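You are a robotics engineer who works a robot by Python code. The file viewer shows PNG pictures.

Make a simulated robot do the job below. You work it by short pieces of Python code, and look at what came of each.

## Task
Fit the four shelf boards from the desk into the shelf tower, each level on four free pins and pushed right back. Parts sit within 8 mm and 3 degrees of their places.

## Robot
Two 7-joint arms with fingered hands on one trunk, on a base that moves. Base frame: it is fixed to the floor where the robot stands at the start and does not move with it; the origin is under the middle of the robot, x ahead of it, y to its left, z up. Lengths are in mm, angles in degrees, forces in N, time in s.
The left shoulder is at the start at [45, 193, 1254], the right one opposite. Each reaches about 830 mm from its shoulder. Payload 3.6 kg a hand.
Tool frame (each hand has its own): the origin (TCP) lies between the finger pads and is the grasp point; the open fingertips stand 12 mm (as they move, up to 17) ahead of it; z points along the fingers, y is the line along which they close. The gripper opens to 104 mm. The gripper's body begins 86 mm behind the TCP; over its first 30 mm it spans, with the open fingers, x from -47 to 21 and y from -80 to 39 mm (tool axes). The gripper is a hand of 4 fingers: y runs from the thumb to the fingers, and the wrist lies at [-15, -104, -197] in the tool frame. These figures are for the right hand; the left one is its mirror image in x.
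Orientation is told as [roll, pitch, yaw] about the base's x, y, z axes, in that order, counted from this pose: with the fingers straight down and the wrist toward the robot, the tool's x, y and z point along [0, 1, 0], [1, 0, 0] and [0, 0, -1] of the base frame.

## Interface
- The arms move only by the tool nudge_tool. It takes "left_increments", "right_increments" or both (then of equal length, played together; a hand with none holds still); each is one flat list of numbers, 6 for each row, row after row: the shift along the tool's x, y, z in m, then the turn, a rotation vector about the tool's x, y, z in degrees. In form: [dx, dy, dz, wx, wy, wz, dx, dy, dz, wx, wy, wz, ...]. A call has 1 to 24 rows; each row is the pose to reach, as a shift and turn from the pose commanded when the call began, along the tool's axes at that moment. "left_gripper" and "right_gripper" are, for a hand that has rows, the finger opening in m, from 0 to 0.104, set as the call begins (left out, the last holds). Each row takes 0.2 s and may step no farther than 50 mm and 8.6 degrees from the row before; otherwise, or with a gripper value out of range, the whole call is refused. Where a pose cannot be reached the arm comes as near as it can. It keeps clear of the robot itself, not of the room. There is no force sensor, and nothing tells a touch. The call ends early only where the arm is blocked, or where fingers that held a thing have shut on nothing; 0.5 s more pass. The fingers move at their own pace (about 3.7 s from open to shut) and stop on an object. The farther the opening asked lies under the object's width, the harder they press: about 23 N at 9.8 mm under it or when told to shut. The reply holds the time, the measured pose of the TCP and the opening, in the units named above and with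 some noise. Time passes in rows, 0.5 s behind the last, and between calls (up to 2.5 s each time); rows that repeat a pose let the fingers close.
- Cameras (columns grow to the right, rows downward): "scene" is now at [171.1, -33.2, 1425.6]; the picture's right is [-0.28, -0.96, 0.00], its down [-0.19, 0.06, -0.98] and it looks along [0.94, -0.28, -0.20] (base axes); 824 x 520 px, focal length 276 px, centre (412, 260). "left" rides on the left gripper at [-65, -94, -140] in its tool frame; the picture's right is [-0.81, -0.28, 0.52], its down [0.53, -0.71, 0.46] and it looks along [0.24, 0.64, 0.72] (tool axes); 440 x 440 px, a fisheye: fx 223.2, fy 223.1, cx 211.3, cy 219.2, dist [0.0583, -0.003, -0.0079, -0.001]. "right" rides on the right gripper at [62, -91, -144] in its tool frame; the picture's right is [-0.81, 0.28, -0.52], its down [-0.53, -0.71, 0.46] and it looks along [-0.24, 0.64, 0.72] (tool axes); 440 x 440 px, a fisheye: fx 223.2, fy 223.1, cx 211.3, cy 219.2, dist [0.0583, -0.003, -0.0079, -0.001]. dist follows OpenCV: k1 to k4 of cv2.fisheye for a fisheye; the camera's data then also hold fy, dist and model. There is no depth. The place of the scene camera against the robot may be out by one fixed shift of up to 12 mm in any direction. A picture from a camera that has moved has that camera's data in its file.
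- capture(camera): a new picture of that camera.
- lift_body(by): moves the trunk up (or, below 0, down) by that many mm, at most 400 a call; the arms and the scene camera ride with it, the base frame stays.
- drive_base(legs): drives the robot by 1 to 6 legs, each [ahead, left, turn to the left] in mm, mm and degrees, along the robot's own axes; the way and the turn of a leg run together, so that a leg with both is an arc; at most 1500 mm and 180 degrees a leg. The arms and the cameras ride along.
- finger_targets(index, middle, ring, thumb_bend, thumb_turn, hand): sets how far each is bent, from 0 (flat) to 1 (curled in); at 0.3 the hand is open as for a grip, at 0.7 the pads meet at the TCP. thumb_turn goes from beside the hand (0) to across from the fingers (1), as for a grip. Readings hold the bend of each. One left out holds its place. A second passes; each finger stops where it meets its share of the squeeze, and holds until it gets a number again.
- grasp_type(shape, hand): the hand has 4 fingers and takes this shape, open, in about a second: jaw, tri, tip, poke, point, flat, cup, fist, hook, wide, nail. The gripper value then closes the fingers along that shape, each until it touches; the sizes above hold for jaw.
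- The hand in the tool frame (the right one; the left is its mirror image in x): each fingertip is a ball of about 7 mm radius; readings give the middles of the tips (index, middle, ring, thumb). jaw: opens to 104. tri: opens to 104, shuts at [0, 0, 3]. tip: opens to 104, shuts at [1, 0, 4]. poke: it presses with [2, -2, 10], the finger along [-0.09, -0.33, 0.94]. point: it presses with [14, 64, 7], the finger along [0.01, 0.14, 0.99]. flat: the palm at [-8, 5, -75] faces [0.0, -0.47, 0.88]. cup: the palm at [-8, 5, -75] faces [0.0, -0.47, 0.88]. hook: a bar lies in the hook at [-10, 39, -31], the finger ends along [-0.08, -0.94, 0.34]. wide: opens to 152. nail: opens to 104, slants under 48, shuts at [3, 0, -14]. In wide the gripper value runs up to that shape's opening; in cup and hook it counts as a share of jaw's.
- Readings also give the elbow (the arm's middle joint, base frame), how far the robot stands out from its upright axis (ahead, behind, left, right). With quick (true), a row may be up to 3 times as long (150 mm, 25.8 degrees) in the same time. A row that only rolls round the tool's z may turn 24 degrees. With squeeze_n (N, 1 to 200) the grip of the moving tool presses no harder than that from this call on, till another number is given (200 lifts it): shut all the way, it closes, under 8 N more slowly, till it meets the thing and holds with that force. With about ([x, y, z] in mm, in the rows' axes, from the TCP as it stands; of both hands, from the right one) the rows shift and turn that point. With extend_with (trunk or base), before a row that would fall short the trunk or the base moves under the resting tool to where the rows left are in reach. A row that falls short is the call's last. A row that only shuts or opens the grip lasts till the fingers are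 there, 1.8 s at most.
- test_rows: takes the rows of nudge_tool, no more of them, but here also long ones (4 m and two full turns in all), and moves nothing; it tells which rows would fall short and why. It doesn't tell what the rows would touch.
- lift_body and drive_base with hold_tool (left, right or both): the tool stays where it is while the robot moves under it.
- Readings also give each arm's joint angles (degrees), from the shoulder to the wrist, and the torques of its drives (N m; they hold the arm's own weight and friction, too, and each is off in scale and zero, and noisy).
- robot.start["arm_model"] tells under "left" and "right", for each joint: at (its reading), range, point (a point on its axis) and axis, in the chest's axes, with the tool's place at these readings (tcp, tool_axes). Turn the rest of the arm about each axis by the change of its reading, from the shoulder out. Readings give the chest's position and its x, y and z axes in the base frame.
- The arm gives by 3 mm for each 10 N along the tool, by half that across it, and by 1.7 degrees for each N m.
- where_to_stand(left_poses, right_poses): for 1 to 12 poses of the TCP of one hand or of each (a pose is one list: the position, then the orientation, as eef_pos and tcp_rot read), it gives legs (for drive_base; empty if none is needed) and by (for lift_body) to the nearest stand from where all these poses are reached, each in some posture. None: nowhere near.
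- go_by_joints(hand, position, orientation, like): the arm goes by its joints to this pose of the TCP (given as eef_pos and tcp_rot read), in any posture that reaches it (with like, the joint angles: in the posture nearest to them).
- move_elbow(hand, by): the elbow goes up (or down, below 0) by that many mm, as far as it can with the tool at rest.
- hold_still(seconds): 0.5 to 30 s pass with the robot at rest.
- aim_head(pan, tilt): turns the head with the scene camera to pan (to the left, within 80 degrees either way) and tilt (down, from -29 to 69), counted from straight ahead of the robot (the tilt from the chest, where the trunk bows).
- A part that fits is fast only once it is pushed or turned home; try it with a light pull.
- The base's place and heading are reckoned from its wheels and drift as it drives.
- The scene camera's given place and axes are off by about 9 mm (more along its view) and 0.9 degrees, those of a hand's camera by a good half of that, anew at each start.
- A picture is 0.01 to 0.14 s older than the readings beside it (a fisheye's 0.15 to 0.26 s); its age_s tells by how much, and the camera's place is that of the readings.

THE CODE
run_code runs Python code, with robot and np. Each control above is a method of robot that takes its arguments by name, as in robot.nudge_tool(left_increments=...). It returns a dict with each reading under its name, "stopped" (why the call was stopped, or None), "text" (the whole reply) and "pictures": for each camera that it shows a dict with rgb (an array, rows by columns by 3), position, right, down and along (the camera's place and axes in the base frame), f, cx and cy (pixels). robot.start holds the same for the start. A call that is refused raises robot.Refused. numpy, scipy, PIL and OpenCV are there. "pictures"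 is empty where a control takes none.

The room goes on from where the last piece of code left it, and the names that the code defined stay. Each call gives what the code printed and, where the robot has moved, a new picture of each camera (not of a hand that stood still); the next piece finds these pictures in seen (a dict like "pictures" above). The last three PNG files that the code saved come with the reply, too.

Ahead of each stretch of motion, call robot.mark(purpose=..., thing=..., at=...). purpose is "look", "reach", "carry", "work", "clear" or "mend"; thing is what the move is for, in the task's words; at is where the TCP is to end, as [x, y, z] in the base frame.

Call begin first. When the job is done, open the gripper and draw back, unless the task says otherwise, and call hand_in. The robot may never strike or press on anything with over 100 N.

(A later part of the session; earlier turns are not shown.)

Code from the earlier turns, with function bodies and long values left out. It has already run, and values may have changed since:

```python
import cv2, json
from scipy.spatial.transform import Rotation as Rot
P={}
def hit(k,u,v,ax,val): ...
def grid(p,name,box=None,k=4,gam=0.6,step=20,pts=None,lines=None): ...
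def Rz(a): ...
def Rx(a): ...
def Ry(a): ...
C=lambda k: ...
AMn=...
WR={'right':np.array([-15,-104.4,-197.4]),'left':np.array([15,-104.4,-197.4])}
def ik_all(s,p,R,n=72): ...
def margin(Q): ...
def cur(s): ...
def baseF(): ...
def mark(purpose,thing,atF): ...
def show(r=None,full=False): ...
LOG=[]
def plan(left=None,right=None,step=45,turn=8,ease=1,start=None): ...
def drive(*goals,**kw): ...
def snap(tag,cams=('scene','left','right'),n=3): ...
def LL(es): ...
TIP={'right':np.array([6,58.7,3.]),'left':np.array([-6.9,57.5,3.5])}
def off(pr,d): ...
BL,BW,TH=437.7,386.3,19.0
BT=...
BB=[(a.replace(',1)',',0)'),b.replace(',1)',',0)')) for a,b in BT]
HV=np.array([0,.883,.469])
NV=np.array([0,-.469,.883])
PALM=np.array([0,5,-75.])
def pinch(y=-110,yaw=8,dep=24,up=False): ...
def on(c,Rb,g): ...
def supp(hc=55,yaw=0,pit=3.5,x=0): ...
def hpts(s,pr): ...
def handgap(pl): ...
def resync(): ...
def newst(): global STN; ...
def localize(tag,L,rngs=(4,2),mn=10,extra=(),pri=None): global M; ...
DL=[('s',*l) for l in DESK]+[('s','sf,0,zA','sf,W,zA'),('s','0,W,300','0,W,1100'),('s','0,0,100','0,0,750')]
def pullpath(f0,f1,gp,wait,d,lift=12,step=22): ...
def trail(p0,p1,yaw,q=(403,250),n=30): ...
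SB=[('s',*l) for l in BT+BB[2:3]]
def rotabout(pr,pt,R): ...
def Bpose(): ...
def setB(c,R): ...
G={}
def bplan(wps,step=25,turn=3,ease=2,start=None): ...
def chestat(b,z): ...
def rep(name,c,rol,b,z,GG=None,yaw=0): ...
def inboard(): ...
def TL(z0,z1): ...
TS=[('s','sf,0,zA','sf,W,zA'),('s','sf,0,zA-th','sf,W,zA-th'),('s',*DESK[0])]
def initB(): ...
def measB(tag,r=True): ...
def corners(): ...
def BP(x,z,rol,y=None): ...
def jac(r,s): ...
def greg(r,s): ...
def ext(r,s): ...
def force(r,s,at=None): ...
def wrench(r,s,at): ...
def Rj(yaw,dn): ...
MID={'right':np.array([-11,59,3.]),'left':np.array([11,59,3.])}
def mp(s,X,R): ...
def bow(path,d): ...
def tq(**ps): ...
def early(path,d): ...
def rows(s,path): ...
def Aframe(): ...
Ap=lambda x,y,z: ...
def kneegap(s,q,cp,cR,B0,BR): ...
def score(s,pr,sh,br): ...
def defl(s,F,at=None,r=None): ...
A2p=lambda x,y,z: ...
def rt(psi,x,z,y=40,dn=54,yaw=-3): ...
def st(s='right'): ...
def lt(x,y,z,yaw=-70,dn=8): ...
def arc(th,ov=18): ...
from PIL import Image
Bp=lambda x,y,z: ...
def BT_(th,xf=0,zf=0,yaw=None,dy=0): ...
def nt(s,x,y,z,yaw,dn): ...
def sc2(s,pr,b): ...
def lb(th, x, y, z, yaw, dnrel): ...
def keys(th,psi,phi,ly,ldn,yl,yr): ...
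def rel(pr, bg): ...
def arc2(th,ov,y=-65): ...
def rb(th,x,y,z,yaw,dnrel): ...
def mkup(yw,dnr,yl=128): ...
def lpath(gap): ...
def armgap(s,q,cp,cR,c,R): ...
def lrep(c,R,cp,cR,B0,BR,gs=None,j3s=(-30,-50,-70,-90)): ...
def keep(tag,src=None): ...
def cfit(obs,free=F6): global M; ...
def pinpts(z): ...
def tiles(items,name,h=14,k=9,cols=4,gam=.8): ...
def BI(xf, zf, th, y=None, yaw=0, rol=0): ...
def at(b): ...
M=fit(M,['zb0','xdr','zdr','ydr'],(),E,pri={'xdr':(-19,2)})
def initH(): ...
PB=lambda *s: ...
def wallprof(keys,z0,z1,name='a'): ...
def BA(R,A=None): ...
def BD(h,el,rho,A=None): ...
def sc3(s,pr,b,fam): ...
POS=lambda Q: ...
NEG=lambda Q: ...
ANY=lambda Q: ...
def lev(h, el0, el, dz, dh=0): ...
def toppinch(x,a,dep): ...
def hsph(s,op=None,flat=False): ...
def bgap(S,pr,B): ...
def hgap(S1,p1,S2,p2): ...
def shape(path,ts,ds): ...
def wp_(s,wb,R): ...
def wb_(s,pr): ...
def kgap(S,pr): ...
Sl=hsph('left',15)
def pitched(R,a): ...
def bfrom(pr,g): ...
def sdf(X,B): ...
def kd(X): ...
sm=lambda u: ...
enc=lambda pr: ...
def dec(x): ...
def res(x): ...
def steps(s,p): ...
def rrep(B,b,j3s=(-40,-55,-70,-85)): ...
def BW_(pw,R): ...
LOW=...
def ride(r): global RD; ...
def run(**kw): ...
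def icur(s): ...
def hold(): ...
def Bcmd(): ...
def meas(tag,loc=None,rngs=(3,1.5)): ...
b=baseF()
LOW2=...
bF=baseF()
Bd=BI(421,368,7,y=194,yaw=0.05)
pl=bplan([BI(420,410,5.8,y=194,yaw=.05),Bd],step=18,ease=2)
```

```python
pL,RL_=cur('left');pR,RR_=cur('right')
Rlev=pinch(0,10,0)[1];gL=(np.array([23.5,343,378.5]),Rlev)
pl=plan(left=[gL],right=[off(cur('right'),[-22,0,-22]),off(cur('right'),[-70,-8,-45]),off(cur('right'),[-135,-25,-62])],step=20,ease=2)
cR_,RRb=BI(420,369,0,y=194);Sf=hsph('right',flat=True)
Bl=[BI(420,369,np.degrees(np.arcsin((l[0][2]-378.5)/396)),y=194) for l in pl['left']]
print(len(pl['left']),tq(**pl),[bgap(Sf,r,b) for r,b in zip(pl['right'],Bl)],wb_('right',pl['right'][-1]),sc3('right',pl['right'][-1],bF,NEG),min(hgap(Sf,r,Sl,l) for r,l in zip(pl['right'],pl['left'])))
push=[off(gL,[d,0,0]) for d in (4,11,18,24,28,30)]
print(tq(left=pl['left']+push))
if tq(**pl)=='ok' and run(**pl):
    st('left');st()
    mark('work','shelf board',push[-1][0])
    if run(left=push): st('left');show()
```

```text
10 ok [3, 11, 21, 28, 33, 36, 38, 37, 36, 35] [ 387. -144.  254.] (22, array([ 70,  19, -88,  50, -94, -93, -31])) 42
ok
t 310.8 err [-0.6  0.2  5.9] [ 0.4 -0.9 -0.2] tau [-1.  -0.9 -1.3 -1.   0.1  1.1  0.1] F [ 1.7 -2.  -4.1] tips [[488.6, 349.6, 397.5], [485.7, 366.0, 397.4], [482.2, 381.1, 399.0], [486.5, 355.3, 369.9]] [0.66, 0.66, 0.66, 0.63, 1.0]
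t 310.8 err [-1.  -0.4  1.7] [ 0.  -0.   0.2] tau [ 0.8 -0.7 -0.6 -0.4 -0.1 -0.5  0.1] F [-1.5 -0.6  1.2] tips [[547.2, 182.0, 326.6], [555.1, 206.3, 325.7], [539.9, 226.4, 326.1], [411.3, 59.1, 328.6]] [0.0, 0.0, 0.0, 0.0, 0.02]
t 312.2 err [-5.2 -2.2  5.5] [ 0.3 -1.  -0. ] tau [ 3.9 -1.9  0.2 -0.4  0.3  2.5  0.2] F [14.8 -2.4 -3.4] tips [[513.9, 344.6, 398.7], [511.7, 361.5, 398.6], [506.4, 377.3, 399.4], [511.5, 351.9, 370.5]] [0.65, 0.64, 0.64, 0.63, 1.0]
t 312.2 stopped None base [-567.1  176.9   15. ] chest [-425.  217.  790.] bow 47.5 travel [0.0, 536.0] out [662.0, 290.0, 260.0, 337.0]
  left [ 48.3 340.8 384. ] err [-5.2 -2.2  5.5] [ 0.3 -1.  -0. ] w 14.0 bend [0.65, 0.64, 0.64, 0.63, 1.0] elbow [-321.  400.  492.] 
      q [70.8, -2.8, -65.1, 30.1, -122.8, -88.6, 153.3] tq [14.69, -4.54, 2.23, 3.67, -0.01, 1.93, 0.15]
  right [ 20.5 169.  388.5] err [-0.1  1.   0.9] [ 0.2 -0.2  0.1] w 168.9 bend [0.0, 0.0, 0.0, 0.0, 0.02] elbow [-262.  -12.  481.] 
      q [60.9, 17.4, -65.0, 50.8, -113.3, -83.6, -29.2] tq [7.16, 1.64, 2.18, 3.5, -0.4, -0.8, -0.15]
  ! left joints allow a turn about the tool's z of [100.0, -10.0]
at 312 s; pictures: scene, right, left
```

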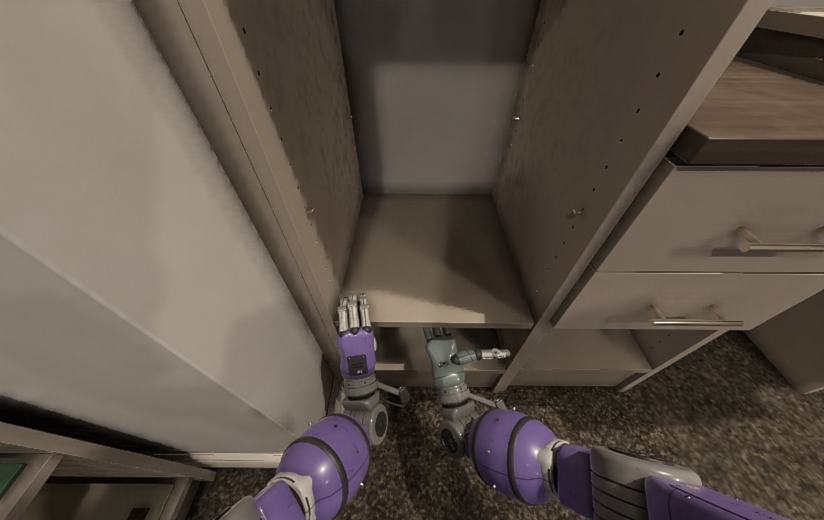

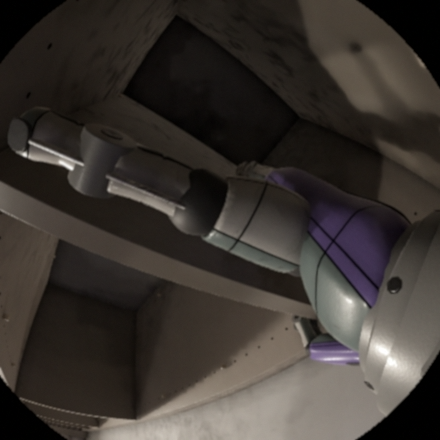

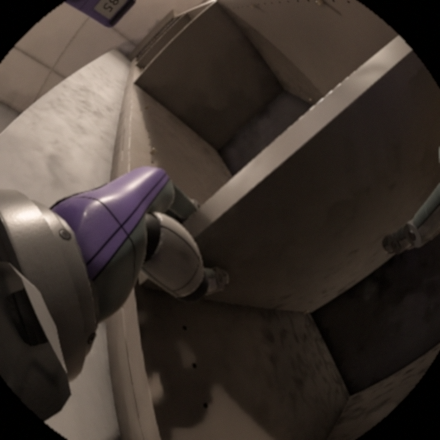

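```python
snap('63');setB(*BI(442,374,0,y=194))
LW=[('0,0,150','0,0,800'),('0,W,150','0,W,800'),('D,0,150','D,0,800'),('D,W,150','D,W,800')]
grid(C('s63'),'a',(470,170,560,350),k=7,gam=.7,lines=LL(BT+BB[2:3]+LW))
grid(C('r63'),'b',(0,0,360,360),k=3,gam=.5,lines=LL(BB+BT[2:3]+LW),pts=pinpts(371))
grid(C('s63'),'c',(320,170,560,350),k=6,gam=.7)
print(hit(C('s63'),532.5,323.5,1,0),hit(C('s63'),532.5,323.5,2,393))
```

```text
[  2.5   0.  385. ] [ -2.1   3.9 393. ]
at 312 s; pictures: a.png, b.png, c.png
```

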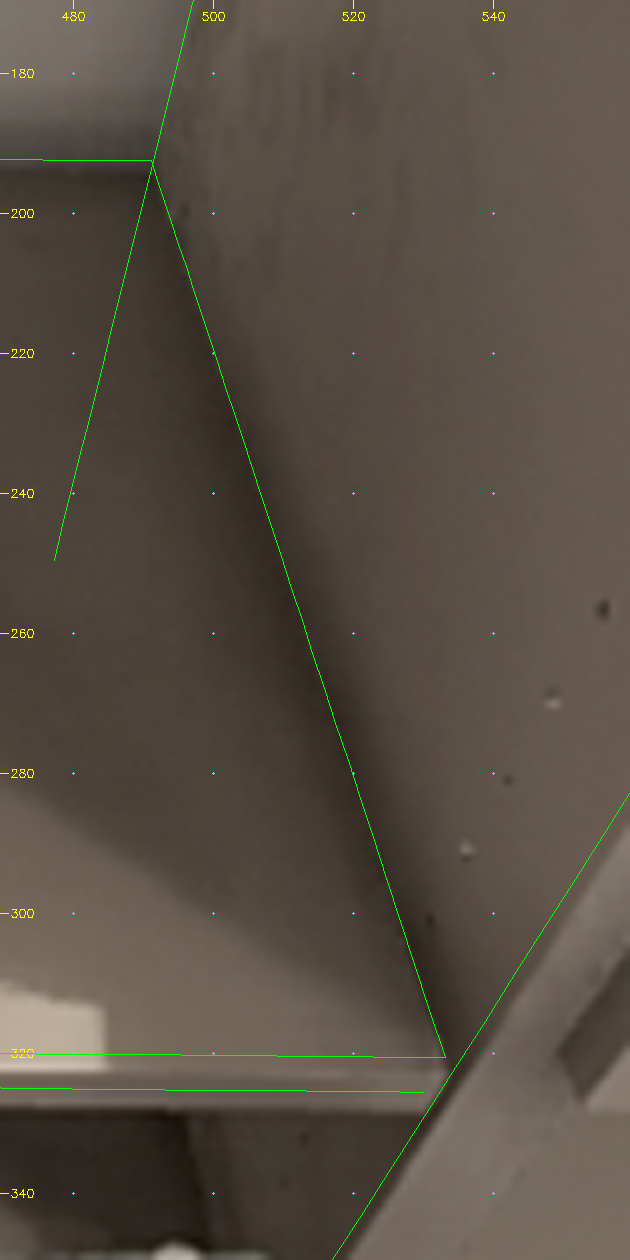

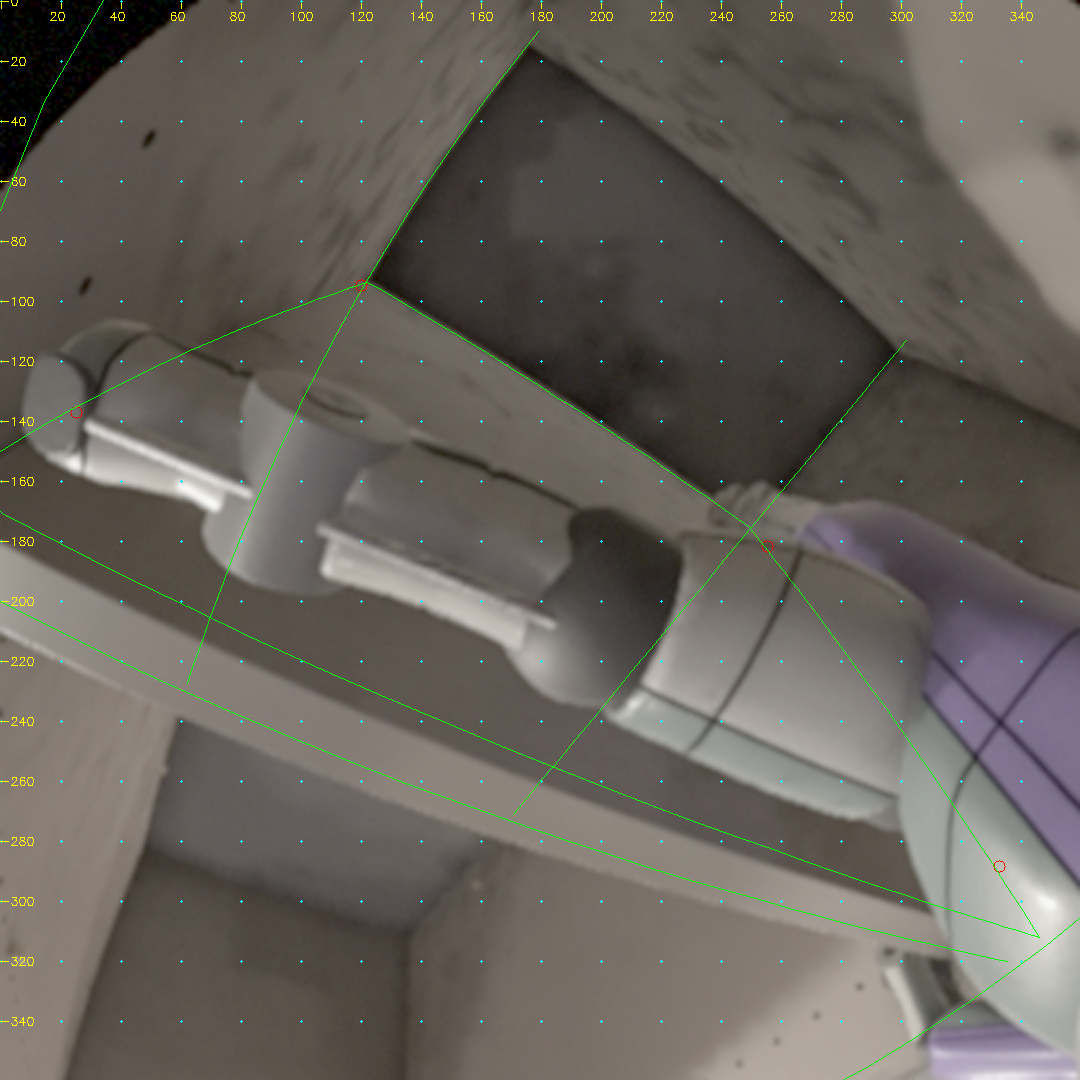

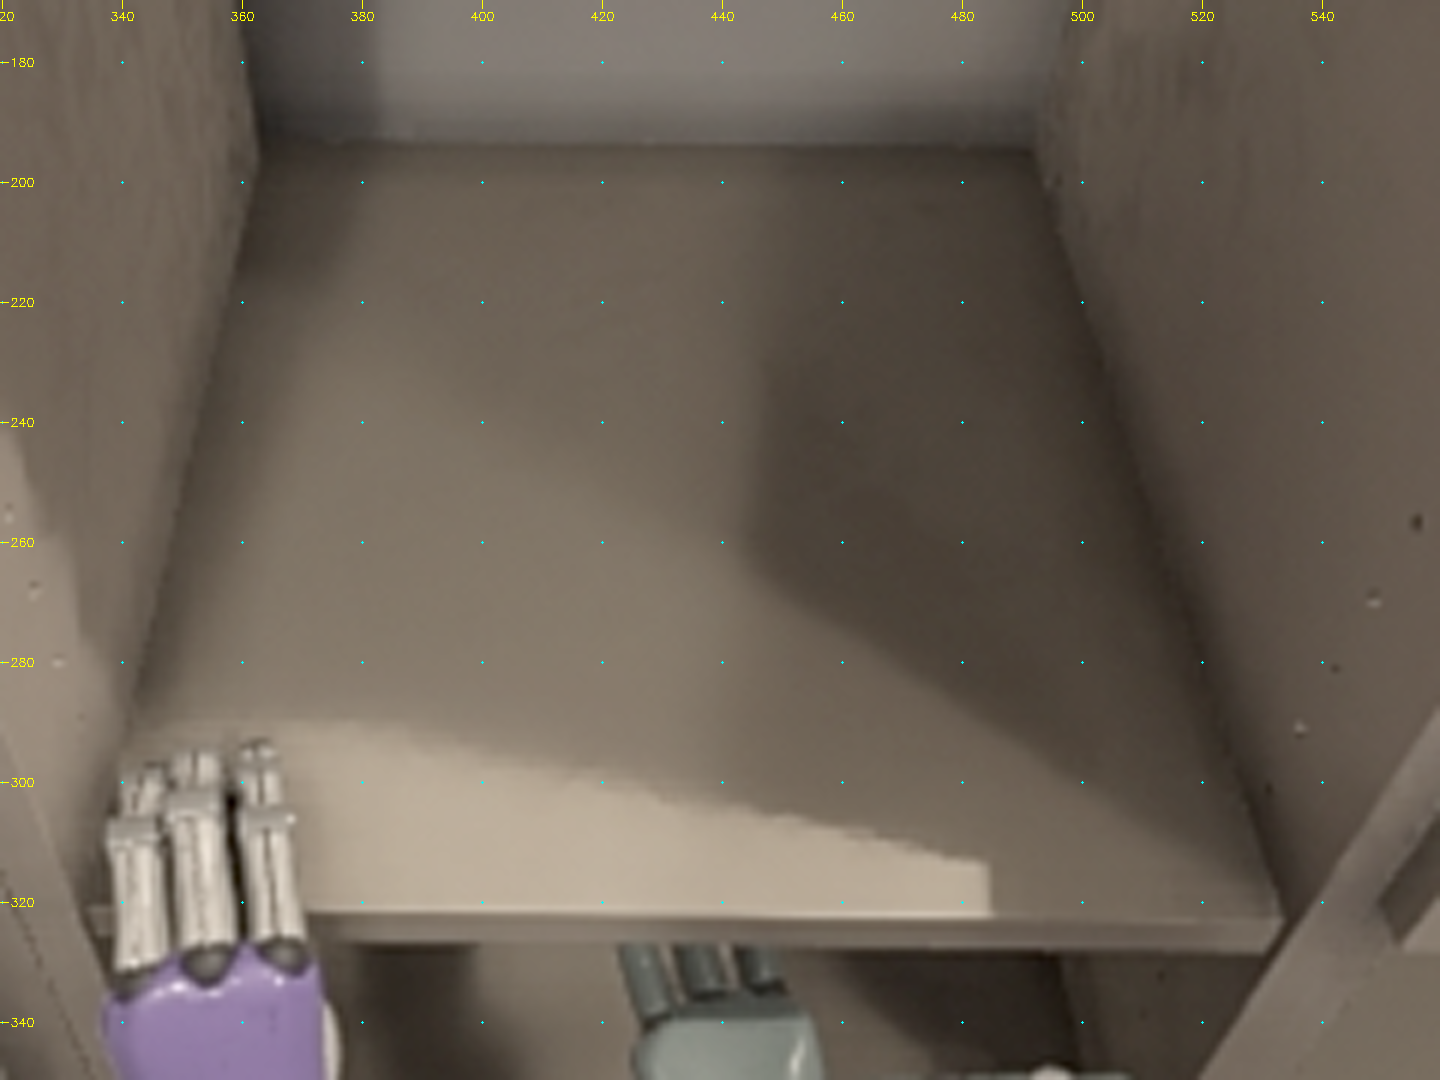

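```python
import inspect, linecache
snap('64');show(full=True)
grid(C('s64'),'a',(150,0,700,520),2,gam=.7,step=50)
Image.fromarray(np.hstack([cv2.resize(np.asarray(P[k]['rgb']).astype(np.uint8),None,fx=1.6,fy=1.6) for k in('l64','r64')])).save('b.png')
print({k:round(float(v),1) for k,v in M.items() if not k[-1].isdigit() or k[0]=='z'})
print(DL,TS,LOW,LOW2,SB,sep='\n')
```

```text
t 312.2 stopped None base [-567.1  176.9   15. ] chest [-425.  217.  790.] bow 47.5 travel [0.0, 536.0] out [662.0, 290.0, 260.0, 337.0]
  left [ 48.3 340.8 384. ] err [-5.2 -2.2  5.5] [ 0.3 -1.  -0. ] w 14.0 bend [0.65, 0.64, 0.64, 0.63, 1.0] elbow [-321.  400.  492.] 
      q [70.8, -2.8, -65.1, 30.1, -122.8, -88.6, 153.3] tq [14.69, -4.54, 2.23, 3.67, -0.01, 1.93, 0.15]
      tips [[-6.0, 14.6, 3.8], [11.0, 14.5, 3.4], [27.3, 15.4, -0.1], [1.4, -13.5, 1.7]] 
      F [[52.9, 335.5, 398.7], [49.5, 352.2, 398.6], [43.2, 367.6, 399.4], [50.0, 342.6, 370.5]]
  right [ 20.5 169.  388.5] err [-0.1  1.   0.9] [ 0.2 -0.2  0.1] w 168.9 bend [0.0, 0.0, 0.0, 0.0, 0.02] elbow [-262.  -12.  481.] 
      q [60.9, 17.4, -65.0, 50.8, -113.3, -83.6, -29.2] tq [7.16, 1.64, 2.18, 3.5, -0.4, -0.8, -0.15]
      tips [[11.7, 95.9, -23.7], [-10.7, 107.5, -19.2], [-33.3, 97.2, -23.6], [106.9, -46.2, -89.5]] 
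      F [[97.6, 176.8, 326.1], [104.0, 201.6, 325.2], [87.5, 220.7, 325.7], [-30.3, 45.6, 327.2]]
  ! left joints allow a turn about the tool's z of [100.0, -10.0]
{'yaw': -7.9, 'ox': 432.9, 'oy': -79.5, 'W': 390.0, 't': 18.9, 'D': 441.9, 'sf': 2.7, 'zA': 1107.9, 'th': 19.5, 'zB': 1602.5, 'zC': 1857.8, 'xf': 45.0, 'xb': 392.6, 'z4': 1347.9, 'z3': 875.3, 'z2': 624.4, 'z1': 366.2, 'xd': -27.8, 'zd': 758.6, 'xw': 439.8, 'bx': 199.5, 'by': -508.4, 'byaw': -0.7, 'bw': 437.7, 'bd': 386.3, 'xh': 45.8, 'zh': 1335.2, 'hp': 32.2, 'xu': 100.0, 'zu': 1200.0, 'scenetx': -5.5, 'scenety': -3.0, 'scenetz': 0.7, 'scenerx': -0.2, 'scenery': -0.3, 'scenerz': -0.5, 'lefttx': -10.6, 'leftty': -2.1, 'lefttz': -7.7, 'leftrx': 0.3, 'leftry': 0.6, 'leftrz': 0.1, 'righttx': 0.1, 'rightty': -5.1, 'righttz': 3.8, 'rightrx': -0.0, 'rightry': 0.3, 'rightrz': -0.2, 'sbx': -6.5, 'sby': -2.3, 'sbz': 0.6, 'py': 6.9, 'cx': 223.2, 'cy': 194.0, 'cz': 374.0, 'cyaw': 0.0, 'cpit': 0.0, 'crol': 0.0, 'zb0': 120.0, 'xdr': -19.5, 'zdr': 402.6, 'ydr': -22.9, 'zdr2': 548.0}
[('s', 'xd,yd0,zd', 'xd,yd1,zd'), ('s', 'xw,yd0,zd', 'xw,yd1,zd'), ('s', 'xd,yd0,zd', 'xw,yd0,zd'), ('s', 'xd,yd1,zd', 'xw,yd1,zd'), ('s', '0,-t,zd', '0,-t,1400'), ('s', '0,0,zd', '0,0,1400'), ('s', 'sf,0,zA', 'sf,W,zA'), ('s', '0,W,300', '0,W,1100'), ('s', '0,0,100', '0,0,750')]
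[('s', 'sf,0,zA', 'sf,W,zA'), ('s', 'sf,0,zA-th', 'sf,W,zA-th'), ('s', 'xd,yd0,zd', 'xd,yd1,zd')]
[('s', '0,0,520', '0,0,740'), ('s', '0,W,520', '0,W,740'), ('s', 'D,0,330', 'D,0,700'), ('s', 'D,W,330', 'D,W,700'), ('s', 'xdr,-120,zdr', 'xdr,-400,zdr'), ('s', 'xdr,ydr,480', 'xdr,ydr,700')]
[('s', '0,0,520', '0,0,850'), ('s', '0,W,520', '0,W,850'), ('s', 'D,0,500', 'D,0,800'), ('s', 'D,W,500', 'D,W,800'), ('s', 'xdr,-120,zdr', 'xdr,-400,zdr'), ('s', 'xdr,ydr,480', 'xdr,ydr,700')]
[('s', 'brd(M,1,1,1)', 'brd(M,1,-1,1)'), ('s', 'brd(M,1,1,1)', 'brd(M,-1,1,1)'), ('s', 'brd(M,-1,1,1)', 'brd(M,-1,-1,1)'), ('s', 'brd(M,1,-1,1)', 'brd(M,-1,-1,1)'), ('s', 'brd(M,-1,1,0)', 'brd(M,-1,-1,0)')]
at 312 s; pictures: a.png, b.png
```

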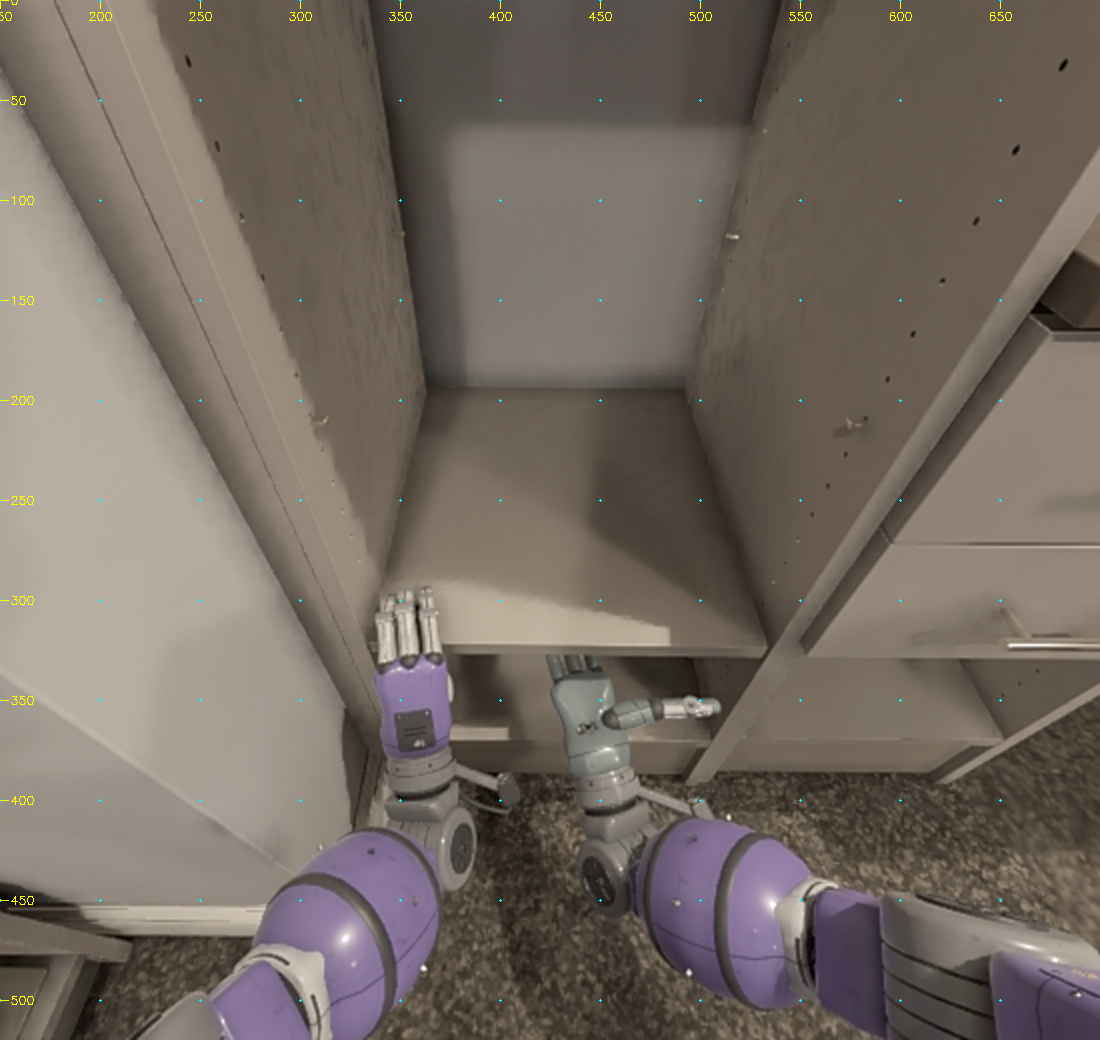

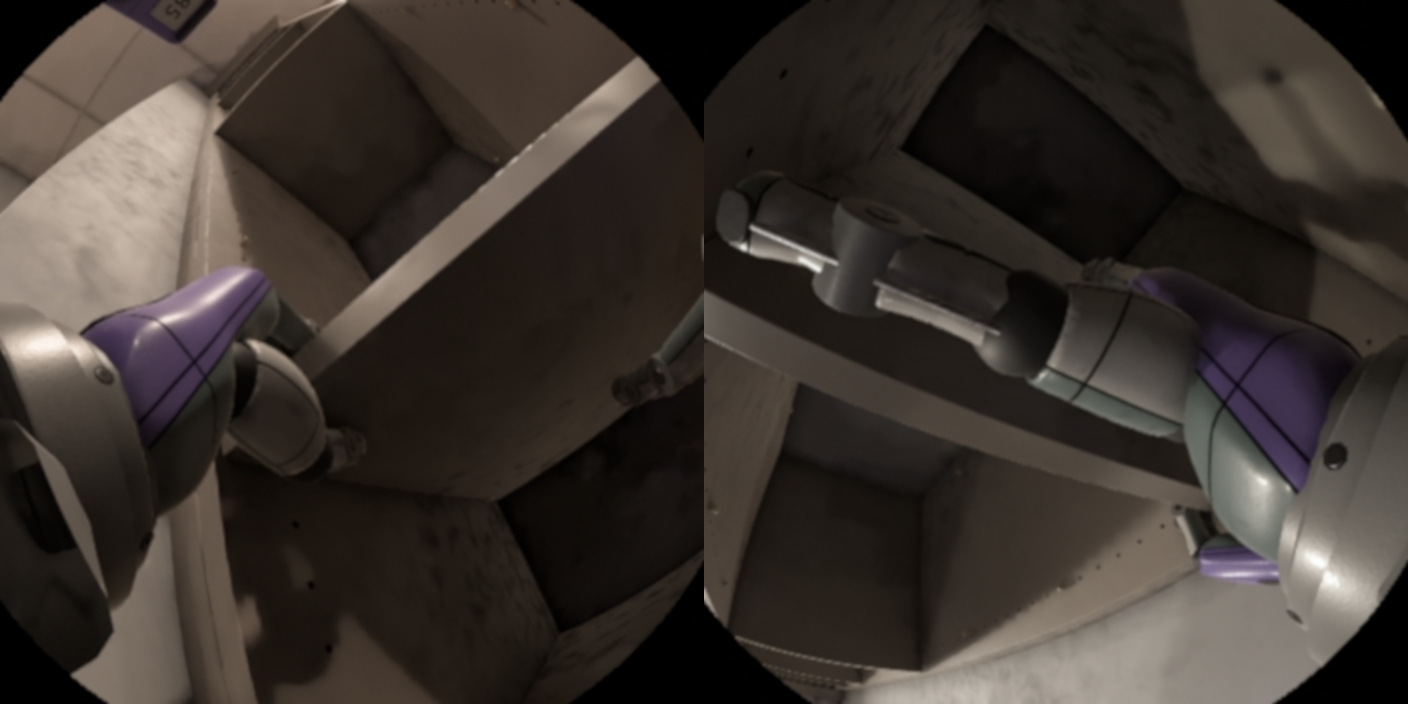

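```python
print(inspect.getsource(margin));print([ (AMn['left'].get('rng') if 'rng' in AMn['left'] else None)],robot.start['arm_model']['left'].keys() if isinstance(robot.start['arm_model']['left'],dict) else None)
try: print(LIM)
except Exception as e: print(e)
zs=sorted({(round(r['chest position'][2]),round(np.degrees(np.arcsin(-r['chest axes'][0][2])),1),round((Rz(-r['robot x, y, heading'][2])@(np.array(r['chest position'])-[*r['robot x, y, heading'][:2],0]))[0])) for r in LOG if 'chest position' in r})
print(zs[::max(1,len(zs)//25)])
def chestB(b,z):
    Z=[788,860,1070,1151,1260,1318];bw=np.interp(z,Z,[47.6,45.8,35,30,19.1,14.3]);dx=np.interp(z,Z,[150,130,71,58,25,11])
    return np.r_[b[:2],0]+Rz(b[2])@[dx,1,z],Rz(b[2])@Ry(bw)
def fam(s,pr,b,z,sg,j3=-50):
    c1,R1=chestB(b,z);Q=ik_all(s,R1.T@(pr[0]-c1),R1.T@pr[1],120)
    if len(Q)==0: return None
    Q=Q[(Q[:,5]*sg>0)&(Q[:,1]>-8)&(Q[:,1]<70)&(Q[:,2]<15)&(Q[:,2]>-100)&(Q[:,0]>-60)]
    if len(Q)==0: return None
    m=margin(Q);ok=Q[m>3]
    if len(ok)==0: return 'x',Q[np.argmax(m)].round().astype(int).tolist()
    return (int(ok[:,2].min()),int(ok[:,2].max())),ok[np.argmin(abs(ok[:,2]-j3))].round().astype(int).tolist()
Sp=hsph('left',18);Sf=hsph('right',flat=True)
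for hc in (55,65,77):
  for sy in (0,14,25):
    print(hc,sy,[(y,hgap(Sp,pinch(y,0,40),Sf,supp(hc,sy,5.5,15))) for y in (90,110,130,148)])
gl=pinch(120,0,40);gr=supp(60,14,5.5,15)
for nm,zb_,zc in (('z2',670,900),('z2',670,1000),('desk',810,1070),('desk',810,1150),('z3',920,1150),('z3',920,1260),('z4',1390,1315)):
  for h in (0,15):
    for dist in (520,650,760):
        B=(np.array([dist,0,zb_]),np.eye(3));b=[0,0,h]
        print(nm,zc,h,dist,'L-',fam('left',on(*B,gl),b,zc,-1),'L+',fam('left',on(*B,gl),b,zc,1),'| R-',fam('right',on(*B,gr),b,zc,-1),'R+',fam('right',on(*B,gr),b,zc,1))
```

```text
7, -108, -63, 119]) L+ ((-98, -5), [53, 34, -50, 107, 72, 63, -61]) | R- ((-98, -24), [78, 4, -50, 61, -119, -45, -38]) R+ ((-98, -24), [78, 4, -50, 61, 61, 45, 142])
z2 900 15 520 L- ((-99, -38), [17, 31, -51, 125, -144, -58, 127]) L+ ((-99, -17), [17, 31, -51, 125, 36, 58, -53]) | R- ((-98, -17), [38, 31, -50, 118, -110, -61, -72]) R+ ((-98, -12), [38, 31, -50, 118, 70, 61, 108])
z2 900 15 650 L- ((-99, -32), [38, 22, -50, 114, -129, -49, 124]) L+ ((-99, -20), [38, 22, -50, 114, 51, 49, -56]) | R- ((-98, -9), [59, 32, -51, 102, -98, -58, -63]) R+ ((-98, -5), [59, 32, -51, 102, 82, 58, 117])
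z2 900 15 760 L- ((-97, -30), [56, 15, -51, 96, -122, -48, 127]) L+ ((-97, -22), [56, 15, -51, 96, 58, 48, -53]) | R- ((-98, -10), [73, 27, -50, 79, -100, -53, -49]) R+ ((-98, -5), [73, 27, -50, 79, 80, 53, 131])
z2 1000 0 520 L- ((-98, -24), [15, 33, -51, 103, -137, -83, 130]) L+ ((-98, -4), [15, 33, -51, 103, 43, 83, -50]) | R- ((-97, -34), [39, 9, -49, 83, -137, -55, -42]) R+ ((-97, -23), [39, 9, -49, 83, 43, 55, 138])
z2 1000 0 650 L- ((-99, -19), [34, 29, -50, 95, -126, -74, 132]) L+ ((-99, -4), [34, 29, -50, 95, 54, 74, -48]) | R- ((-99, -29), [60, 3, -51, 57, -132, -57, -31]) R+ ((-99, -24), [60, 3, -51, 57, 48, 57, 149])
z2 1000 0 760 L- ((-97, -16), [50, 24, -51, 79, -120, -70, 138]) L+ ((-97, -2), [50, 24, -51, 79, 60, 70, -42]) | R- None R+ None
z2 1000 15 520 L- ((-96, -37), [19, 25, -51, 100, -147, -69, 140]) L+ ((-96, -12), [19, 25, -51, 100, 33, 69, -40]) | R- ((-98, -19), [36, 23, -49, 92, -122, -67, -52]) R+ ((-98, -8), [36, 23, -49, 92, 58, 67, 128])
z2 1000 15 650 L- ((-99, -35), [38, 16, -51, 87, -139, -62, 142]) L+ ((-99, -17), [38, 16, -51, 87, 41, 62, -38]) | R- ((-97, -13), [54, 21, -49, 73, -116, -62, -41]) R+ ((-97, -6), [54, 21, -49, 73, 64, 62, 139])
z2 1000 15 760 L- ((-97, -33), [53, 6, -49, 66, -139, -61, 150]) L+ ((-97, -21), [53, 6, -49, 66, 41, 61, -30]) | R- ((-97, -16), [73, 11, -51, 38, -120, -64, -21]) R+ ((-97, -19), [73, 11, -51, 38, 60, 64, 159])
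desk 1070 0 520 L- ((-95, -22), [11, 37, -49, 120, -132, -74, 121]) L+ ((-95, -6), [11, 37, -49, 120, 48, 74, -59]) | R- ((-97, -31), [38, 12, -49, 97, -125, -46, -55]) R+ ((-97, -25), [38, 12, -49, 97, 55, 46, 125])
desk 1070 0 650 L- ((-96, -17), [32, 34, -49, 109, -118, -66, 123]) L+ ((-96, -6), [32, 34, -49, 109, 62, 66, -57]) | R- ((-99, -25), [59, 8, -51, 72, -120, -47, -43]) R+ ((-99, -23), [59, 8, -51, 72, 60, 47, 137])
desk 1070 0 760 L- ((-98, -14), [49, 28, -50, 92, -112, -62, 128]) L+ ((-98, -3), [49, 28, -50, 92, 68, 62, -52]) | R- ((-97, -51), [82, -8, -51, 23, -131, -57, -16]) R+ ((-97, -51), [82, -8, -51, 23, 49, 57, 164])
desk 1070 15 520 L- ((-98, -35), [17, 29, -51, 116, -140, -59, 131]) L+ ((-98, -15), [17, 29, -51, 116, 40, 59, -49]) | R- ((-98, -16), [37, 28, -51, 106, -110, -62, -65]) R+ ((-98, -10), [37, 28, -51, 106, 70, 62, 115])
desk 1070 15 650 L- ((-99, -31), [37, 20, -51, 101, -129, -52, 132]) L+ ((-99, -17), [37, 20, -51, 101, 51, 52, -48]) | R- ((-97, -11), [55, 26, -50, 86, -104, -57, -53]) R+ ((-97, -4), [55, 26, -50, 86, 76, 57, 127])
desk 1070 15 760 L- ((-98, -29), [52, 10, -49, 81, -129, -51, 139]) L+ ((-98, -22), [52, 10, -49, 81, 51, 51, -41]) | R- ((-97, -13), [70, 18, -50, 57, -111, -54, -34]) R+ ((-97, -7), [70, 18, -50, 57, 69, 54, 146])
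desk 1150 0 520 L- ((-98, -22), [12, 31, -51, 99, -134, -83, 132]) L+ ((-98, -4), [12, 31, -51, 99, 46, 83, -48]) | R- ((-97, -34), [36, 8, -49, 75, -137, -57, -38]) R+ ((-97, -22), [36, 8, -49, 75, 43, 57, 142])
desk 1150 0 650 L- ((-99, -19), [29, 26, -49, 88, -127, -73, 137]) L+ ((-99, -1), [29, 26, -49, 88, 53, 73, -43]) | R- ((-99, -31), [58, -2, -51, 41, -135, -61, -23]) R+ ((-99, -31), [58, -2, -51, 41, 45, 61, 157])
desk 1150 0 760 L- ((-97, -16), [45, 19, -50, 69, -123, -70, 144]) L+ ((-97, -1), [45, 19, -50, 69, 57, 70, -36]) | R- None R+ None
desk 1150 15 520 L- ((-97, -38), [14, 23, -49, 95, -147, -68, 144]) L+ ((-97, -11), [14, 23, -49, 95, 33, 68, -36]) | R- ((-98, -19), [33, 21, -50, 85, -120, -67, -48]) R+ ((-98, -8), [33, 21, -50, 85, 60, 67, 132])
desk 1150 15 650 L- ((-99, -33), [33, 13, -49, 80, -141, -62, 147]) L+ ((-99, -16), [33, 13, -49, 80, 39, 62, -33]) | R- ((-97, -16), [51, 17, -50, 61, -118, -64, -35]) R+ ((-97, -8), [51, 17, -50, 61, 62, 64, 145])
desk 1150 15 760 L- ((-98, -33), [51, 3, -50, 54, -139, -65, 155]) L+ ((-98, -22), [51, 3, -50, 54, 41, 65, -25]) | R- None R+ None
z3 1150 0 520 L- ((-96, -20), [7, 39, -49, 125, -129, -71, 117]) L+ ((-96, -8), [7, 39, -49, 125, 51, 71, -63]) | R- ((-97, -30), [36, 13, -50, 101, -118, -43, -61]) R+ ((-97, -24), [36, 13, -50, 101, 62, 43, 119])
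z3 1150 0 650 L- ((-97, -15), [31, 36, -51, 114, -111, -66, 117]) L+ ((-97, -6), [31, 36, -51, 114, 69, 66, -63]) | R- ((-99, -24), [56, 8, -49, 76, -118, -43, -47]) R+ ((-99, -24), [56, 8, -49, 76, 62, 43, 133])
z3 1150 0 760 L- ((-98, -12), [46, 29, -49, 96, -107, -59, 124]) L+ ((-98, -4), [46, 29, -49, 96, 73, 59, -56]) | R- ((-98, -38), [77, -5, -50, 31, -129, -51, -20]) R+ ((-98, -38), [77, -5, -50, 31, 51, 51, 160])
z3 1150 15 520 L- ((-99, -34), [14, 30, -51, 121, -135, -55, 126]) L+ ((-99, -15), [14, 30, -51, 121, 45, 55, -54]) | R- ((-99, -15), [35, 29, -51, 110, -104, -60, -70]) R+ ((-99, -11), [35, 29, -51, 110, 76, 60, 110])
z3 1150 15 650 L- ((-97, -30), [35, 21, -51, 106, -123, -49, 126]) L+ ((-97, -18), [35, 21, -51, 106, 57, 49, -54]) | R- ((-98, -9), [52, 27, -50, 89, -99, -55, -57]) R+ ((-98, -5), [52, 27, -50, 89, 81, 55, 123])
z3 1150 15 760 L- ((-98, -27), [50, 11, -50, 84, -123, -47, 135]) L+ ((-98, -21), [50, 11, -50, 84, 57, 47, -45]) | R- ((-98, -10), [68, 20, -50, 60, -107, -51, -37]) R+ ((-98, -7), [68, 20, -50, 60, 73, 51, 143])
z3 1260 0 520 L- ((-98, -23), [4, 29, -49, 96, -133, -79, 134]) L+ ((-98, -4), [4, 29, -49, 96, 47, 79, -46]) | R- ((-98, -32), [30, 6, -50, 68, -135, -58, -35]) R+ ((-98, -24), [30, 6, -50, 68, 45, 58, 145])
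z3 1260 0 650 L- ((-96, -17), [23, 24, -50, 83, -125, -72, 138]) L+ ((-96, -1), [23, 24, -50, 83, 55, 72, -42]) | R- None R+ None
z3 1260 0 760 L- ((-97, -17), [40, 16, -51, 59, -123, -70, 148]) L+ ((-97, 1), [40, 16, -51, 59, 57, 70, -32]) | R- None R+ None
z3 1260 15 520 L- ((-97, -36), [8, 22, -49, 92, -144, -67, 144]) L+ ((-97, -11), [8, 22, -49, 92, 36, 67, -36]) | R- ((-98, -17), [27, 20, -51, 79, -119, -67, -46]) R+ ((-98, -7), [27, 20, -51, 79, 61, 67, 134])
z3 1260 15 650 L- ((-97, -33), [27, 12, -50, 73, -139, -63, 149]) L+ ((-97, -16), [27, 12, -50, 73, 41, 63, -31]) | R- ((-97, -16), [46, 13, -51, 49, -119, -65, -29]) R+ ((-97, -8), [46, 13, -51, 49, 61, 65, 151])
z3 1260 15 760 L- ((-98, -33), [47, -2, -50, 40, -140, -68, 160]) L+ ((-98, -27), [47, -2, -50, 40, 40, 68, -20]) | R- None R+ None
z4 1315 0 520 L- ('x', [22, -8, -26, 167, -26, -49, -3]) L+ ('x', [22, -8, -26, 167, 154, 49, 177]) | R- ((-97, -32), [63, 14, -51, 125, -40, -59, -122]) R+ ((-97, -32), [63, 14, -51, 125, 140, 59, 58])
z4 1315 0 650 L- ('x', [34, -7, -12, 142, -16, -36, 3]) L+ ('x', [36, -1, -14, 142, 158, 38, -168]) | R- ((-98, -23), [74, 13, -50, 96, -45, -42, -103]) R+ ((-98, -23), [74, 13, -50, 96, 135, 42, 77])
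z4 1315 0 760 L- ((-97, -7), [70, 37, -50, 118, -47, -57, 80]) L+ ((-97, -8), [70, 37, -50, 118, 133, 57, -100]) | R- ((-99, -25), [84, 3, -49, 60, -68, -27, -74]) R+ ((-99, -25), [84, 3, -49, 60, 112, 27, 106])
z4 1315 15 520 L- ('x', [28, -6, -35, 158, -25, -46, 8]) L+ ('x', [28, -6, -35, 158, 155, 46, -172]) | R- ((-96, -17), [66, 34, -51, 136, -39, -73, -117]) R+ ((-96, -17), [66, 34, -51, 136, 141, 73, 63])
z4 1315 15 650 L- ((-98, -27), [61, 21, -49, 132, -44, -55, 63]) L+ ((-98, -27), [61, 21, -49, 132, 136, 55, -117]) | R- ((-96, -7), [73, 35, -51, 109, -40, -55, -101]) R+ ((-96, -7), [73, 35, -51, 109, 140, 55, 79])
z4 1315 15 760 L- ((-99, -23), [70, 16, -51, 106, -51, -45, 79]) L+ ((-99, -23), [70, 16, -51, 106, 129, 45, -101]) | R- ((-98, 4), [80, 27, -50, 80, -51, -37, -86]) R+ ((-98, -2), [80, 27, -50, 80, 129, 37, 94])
at 312 s; pictures: none, as the robot has not moved
```

```python
print([j['range'] for j in robot.start['arm_model']['left']['joints']] if 'joints' in robot.start['arm_model']['left'] else robot.start['arm_model']['left'])
print(zs[::max(1,len(zs)//14)])
for hc in (55,65,77):
  for sy in (0,14,25):
    print(hc,sy,[(y,hgap(Sp,pinch(y,0,40),Sf,supp(hc,sy,5.5,15))) for y in (90,110,130,148)])
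print(PALM,HV,NV,WR,TIP,MID,BL,BW,TH)
for nm,zb_,zc,dist in (('z2',670,900,650),('z2',670,900,520),('z2',670,850,650),('desk',810,1070,600),('desk',810,1000,600),('z3',920,1150,600),('z3',920,1100,600),('z4',1390,1315,700)):
    B=(np.array([dist,0,zb_]),np.eye(3));b=[0,0,15];c1,R1=chestB(b,zc);o=[]
    for hc in (45,55,65,77):
        w=on(*B,supp(hc,14,5.5,15));o.append([armgap('right',np.array(fam('right',w,b,zc,-1,j)[1],float),c1,R1,*B) for j in (-35,-50,-65)])
    print(nm,zc,dist,o)
print([(r['t'],r['right_joint angles'][2],r['left_joint angles'][2]) for r in LOG[-14:]])
```

```text
{'at': [50.18, 6.88, -47.77, 122.86, 0.26, -113.82, 48.25], 'range': [[-66.0, 170.0], [-23.0, 147.0], [-147.0, 147.0], [2.0, 144.0], [-164.0, 164.0], [-115.0, 115.0], [-172.0, 172.0]], 'point': [[20.0, 124.6, 0.0], [20.0, 192.6, 0.0], [91.4, 203.8, -59.5], [272.4, 208.6, -185.0], [299.5, 137.0, -125.9], [300.5, 3.3, 17.2], [346.1, 3.3, -13.5]], 'axis': [[0.0, -1.0, 0.0], [0.6404, 0.0, 0.768], [-0.7625, -0.1199, 0.6358], [-0.4124, -0.6672, -0.6203], [-0.0051, 0.6826, -0.7308], [-0.4165, -0.6659, -0.619], [-0.8296, 0.0, 0.5583]], 'slides': [False, False, False, False, False, False, False], 'tcp': [463.6, -11.7, -135.1], 'tool_axes': [[0.0, 1.0, 0.0001], [0.9452, 0.0, 0.3266], [0.3266, 0.0001, -0.9452]]}
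[(787, np.float64(47.5), 148), (787, np.float64(47.6), 146), (787, np.float64(47.6), 150), (788, np.float64(47.5), 152), (788, np.float64(47.6), 149), (788, np.float64(47.7), 148), (789, np.float64(47.5), 150), (789, np.float64(47.6), 149), (790, np.float64(47.5), 147), (790, np.float64(47.6), 150), (860, np.float64(45.8), 131), (1072, np.float64(34.8), 70), (1151, np.float64(30.2), 59), (1260, np.float64(19.1), 24), (1261, np.float64(19.1), 26)]
55 0 [(90, 27), (110, 39), (130, 54), (148, 67)]
55 14 [(90, 61), (110, 70), (130, 81), (148, 91)]
55 25 [(90, 86), (110, 97), (130, 110), (148, 123)]
65 0 [(90, 23), (110, 36), (130, 51), (148, 58)]
65 14 [(90, 54), (110, 63), (130, 74), (148, 85)]
65 25 [(90, 81), (110, 93), (130, 106), (148, 120)]
77 0 [(90, 20), (110, 34), (130, 40), (148, 47)]
77 14 [(90, 45), (110, 55), (130, 67), (148, 79)]
77 25 [(90, 75), (110, 88), (130, 103), (148, 117)]
[  0.   5. -75.] [0.    0.883 0.469] [ 0.    -0.469  0.883] {'right': array([ -15. , -104.4, -197.4]), 'left': array([  15. , -104.4, -197.4])} {'right': array([ 6. , 58.7,  3. ]), 'left': array([-6.9, 57.5,  3.5])} {'right': array([-11.,  59.,   3.]), 'left': array([11., 59.,  3.])} 437.7 386.3 19.0
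z2 900 650 [[37, 18, 2], [38, 26, 9], [34, 27, 12], [35, 33, 20]]
z2 900 520 [[34, 19, 9], [37, 24, 9], [38, 28, 11], [38, 34, 16]]
z2 850 650 [[39, 35, 13], [40, 40, 17], [35, 38, 19], [37, 39, 22]]
desk 1070 600 [[31, 13, -3], [33, 22, -2], [37, 24, 7], [37, 33, 11]]
desk 1000 600 [[38, 28, 16], [39, 34, 17], [35, 34, 17], [34, 35, 23]]
z3 1150 600 [[34, 19, 3], [36, 27, 6], [38, 26, 5], [39, 34, 14]]
z3 1100 600 [[40, 35, 16], [41, 36, 17], [38, 41, 24], [36, 39, 26]]
z4 1315 700 [[36, 39, 41], [35, 36, 37], [34, 40, 35], [39, 35, 34]]
[(282.9, -23.0, -73.7), (286.1, -26.9, -49.4), (290.9, -55.2, -56.5), (295.1, -59.0, -60.1), (296.3, -59.0, -60.1), (297.5, -59.0, -60.1), (299.3, -59.0, -61.2), (300.7, -57.9, -61.8), (302.0, -58.2, -61.8), (303.6, -58.1, -61.7), (305.7, -57.9, -61.6), (308.4, -62.6, -64.7), (310.8, -65.0, -65.4), (312.2, -65.0, -65.1)]
at 312 s; pictures: none, as the robot has not moved
```

```python
GL2=pinch(110,0,40);GR2=supp(65,14,5.5,10);GR2l=rotabout(off(supp(65,14,10,10),[0,0,17]),np.array([35,30,0.]),Rx(-2.5))
Ba=(np.array([124,-471,799.5]),Rz(4));d=np.array([-285,148,0.]);Bb=(Ba[0]+d,Ba[1])
for b in ([-680,-380,10],[-680,-420,10],[-660,-400,12],[-660,-420,15],[-700,-400,5]):
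    print(b)
    for zc in (1030,):
        print('  L0',fam('left',on(*Ba,GL2),b,zc,-1),'L1',fam('left',on(*Bb,GL2),b,zc,-1))
        print('  R0',fam('right',off(on(*Bb,GR2),[-30,-148,-20]),b,zc,-1),'R1',fam('right',on(*Bb,GR2),b,zc,-1))
print([hgap(Sp,off(on(*Ba,GL2),d*f),Sf,off(on(*Bb,GR2),[-30*(1-f),-148*(1-f),-18])) for f in np.linspace(0,1,11)])
print(on(*Ba,GL2)[0],on(*Bb,GL2)[0],on(*Bb,GR2)[0],cur('left')[0],cur('right')[0])
print(np.degrees(Rot.from_matrix(cur('right')[1]@GR2[1].T).as_rotvec()),np.degrees(Rot.from_matrix(cur('left')[1]@GL2[1].T).as_rotvec()))
grid(C('s18'),'a',k=1.6 if False else 2,gam=.7,step=50)
```

```text
[-680, -380, 10]
  L0 ((-99, -44), [58, -4, -51, 74, -124, -55, 122]) L1 ((-95, -25), [13, 38, -49, 126, -133, -66, 121])
  R0 ((-99, 1), [30, 45, -49, 117, -113, -63, -53]) R1 ((-98, -27), [40, 18, -51, 107, -113, -50, -68])
[-680, -420, 10]
  L0 ((-99, -34), [56, 2, -49, 79, -123, -53, 124]) L1 ((-95, -16), [15, 47, -49, 127, -127, -72, 123])
  R0 ((-97, -4), [32, 38, -50, 116, -114, -59, -58]) R1 ((-98, -29), [40, 10, -50, 102, -118, -48, -68])
[-660, -400, 12]
  L0 ((-97, -40), [54, -2, -50, 79, -127, -52, 123]) L1 ((-96, -24), [12, 42, -49, 127, -133, -69, 123])
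  R0 ((-99, 0), [27, 44, -51, 119, -114, -65, -57]) R1 ((-98, -27), [36, 15, -50, 108, -117, -50, -70])
[-660, -420, 15]
  L0 ((-97, -40), [54, -3, -50, 79, -129, -50, 126]) L1 ((-95, -2), [15, 46, -51, 127, -131, -68, 125])
  R0 ((-99, -14), [27, 43, -52, 119, -113, -68, -61]) R1 ((-97, -27), [36, 14, -50, 107, -116, -52, -72])
[-700, -400, 5]
  L0 ((-99, -31), [60, 4, -51, 77, -117, -57, 121]) L1 ((-95, -16), [17, 46, -51, 126, -125, -75, 118])
  R0 ((-97, -4), [36, 37, -51, 112, -114, -54, -53]) R1 ((-97, -31), [42, 8, -50, 99, -120, -43, -63])
[1, 9, 0, 2, -2, -4, -6, 0, 18, 41, 68]
[ -62.088 -373.744  809.   ] [-347.088 -225.744  809.   ] [-201.679 -325.703  852.901] [ 53.5 343.  378.5] [ 20.648 167.987 387.577]
[-0.832  2.941  0.347] [ 0.  0. 10.]
at 312 s; pictures: a.png
```

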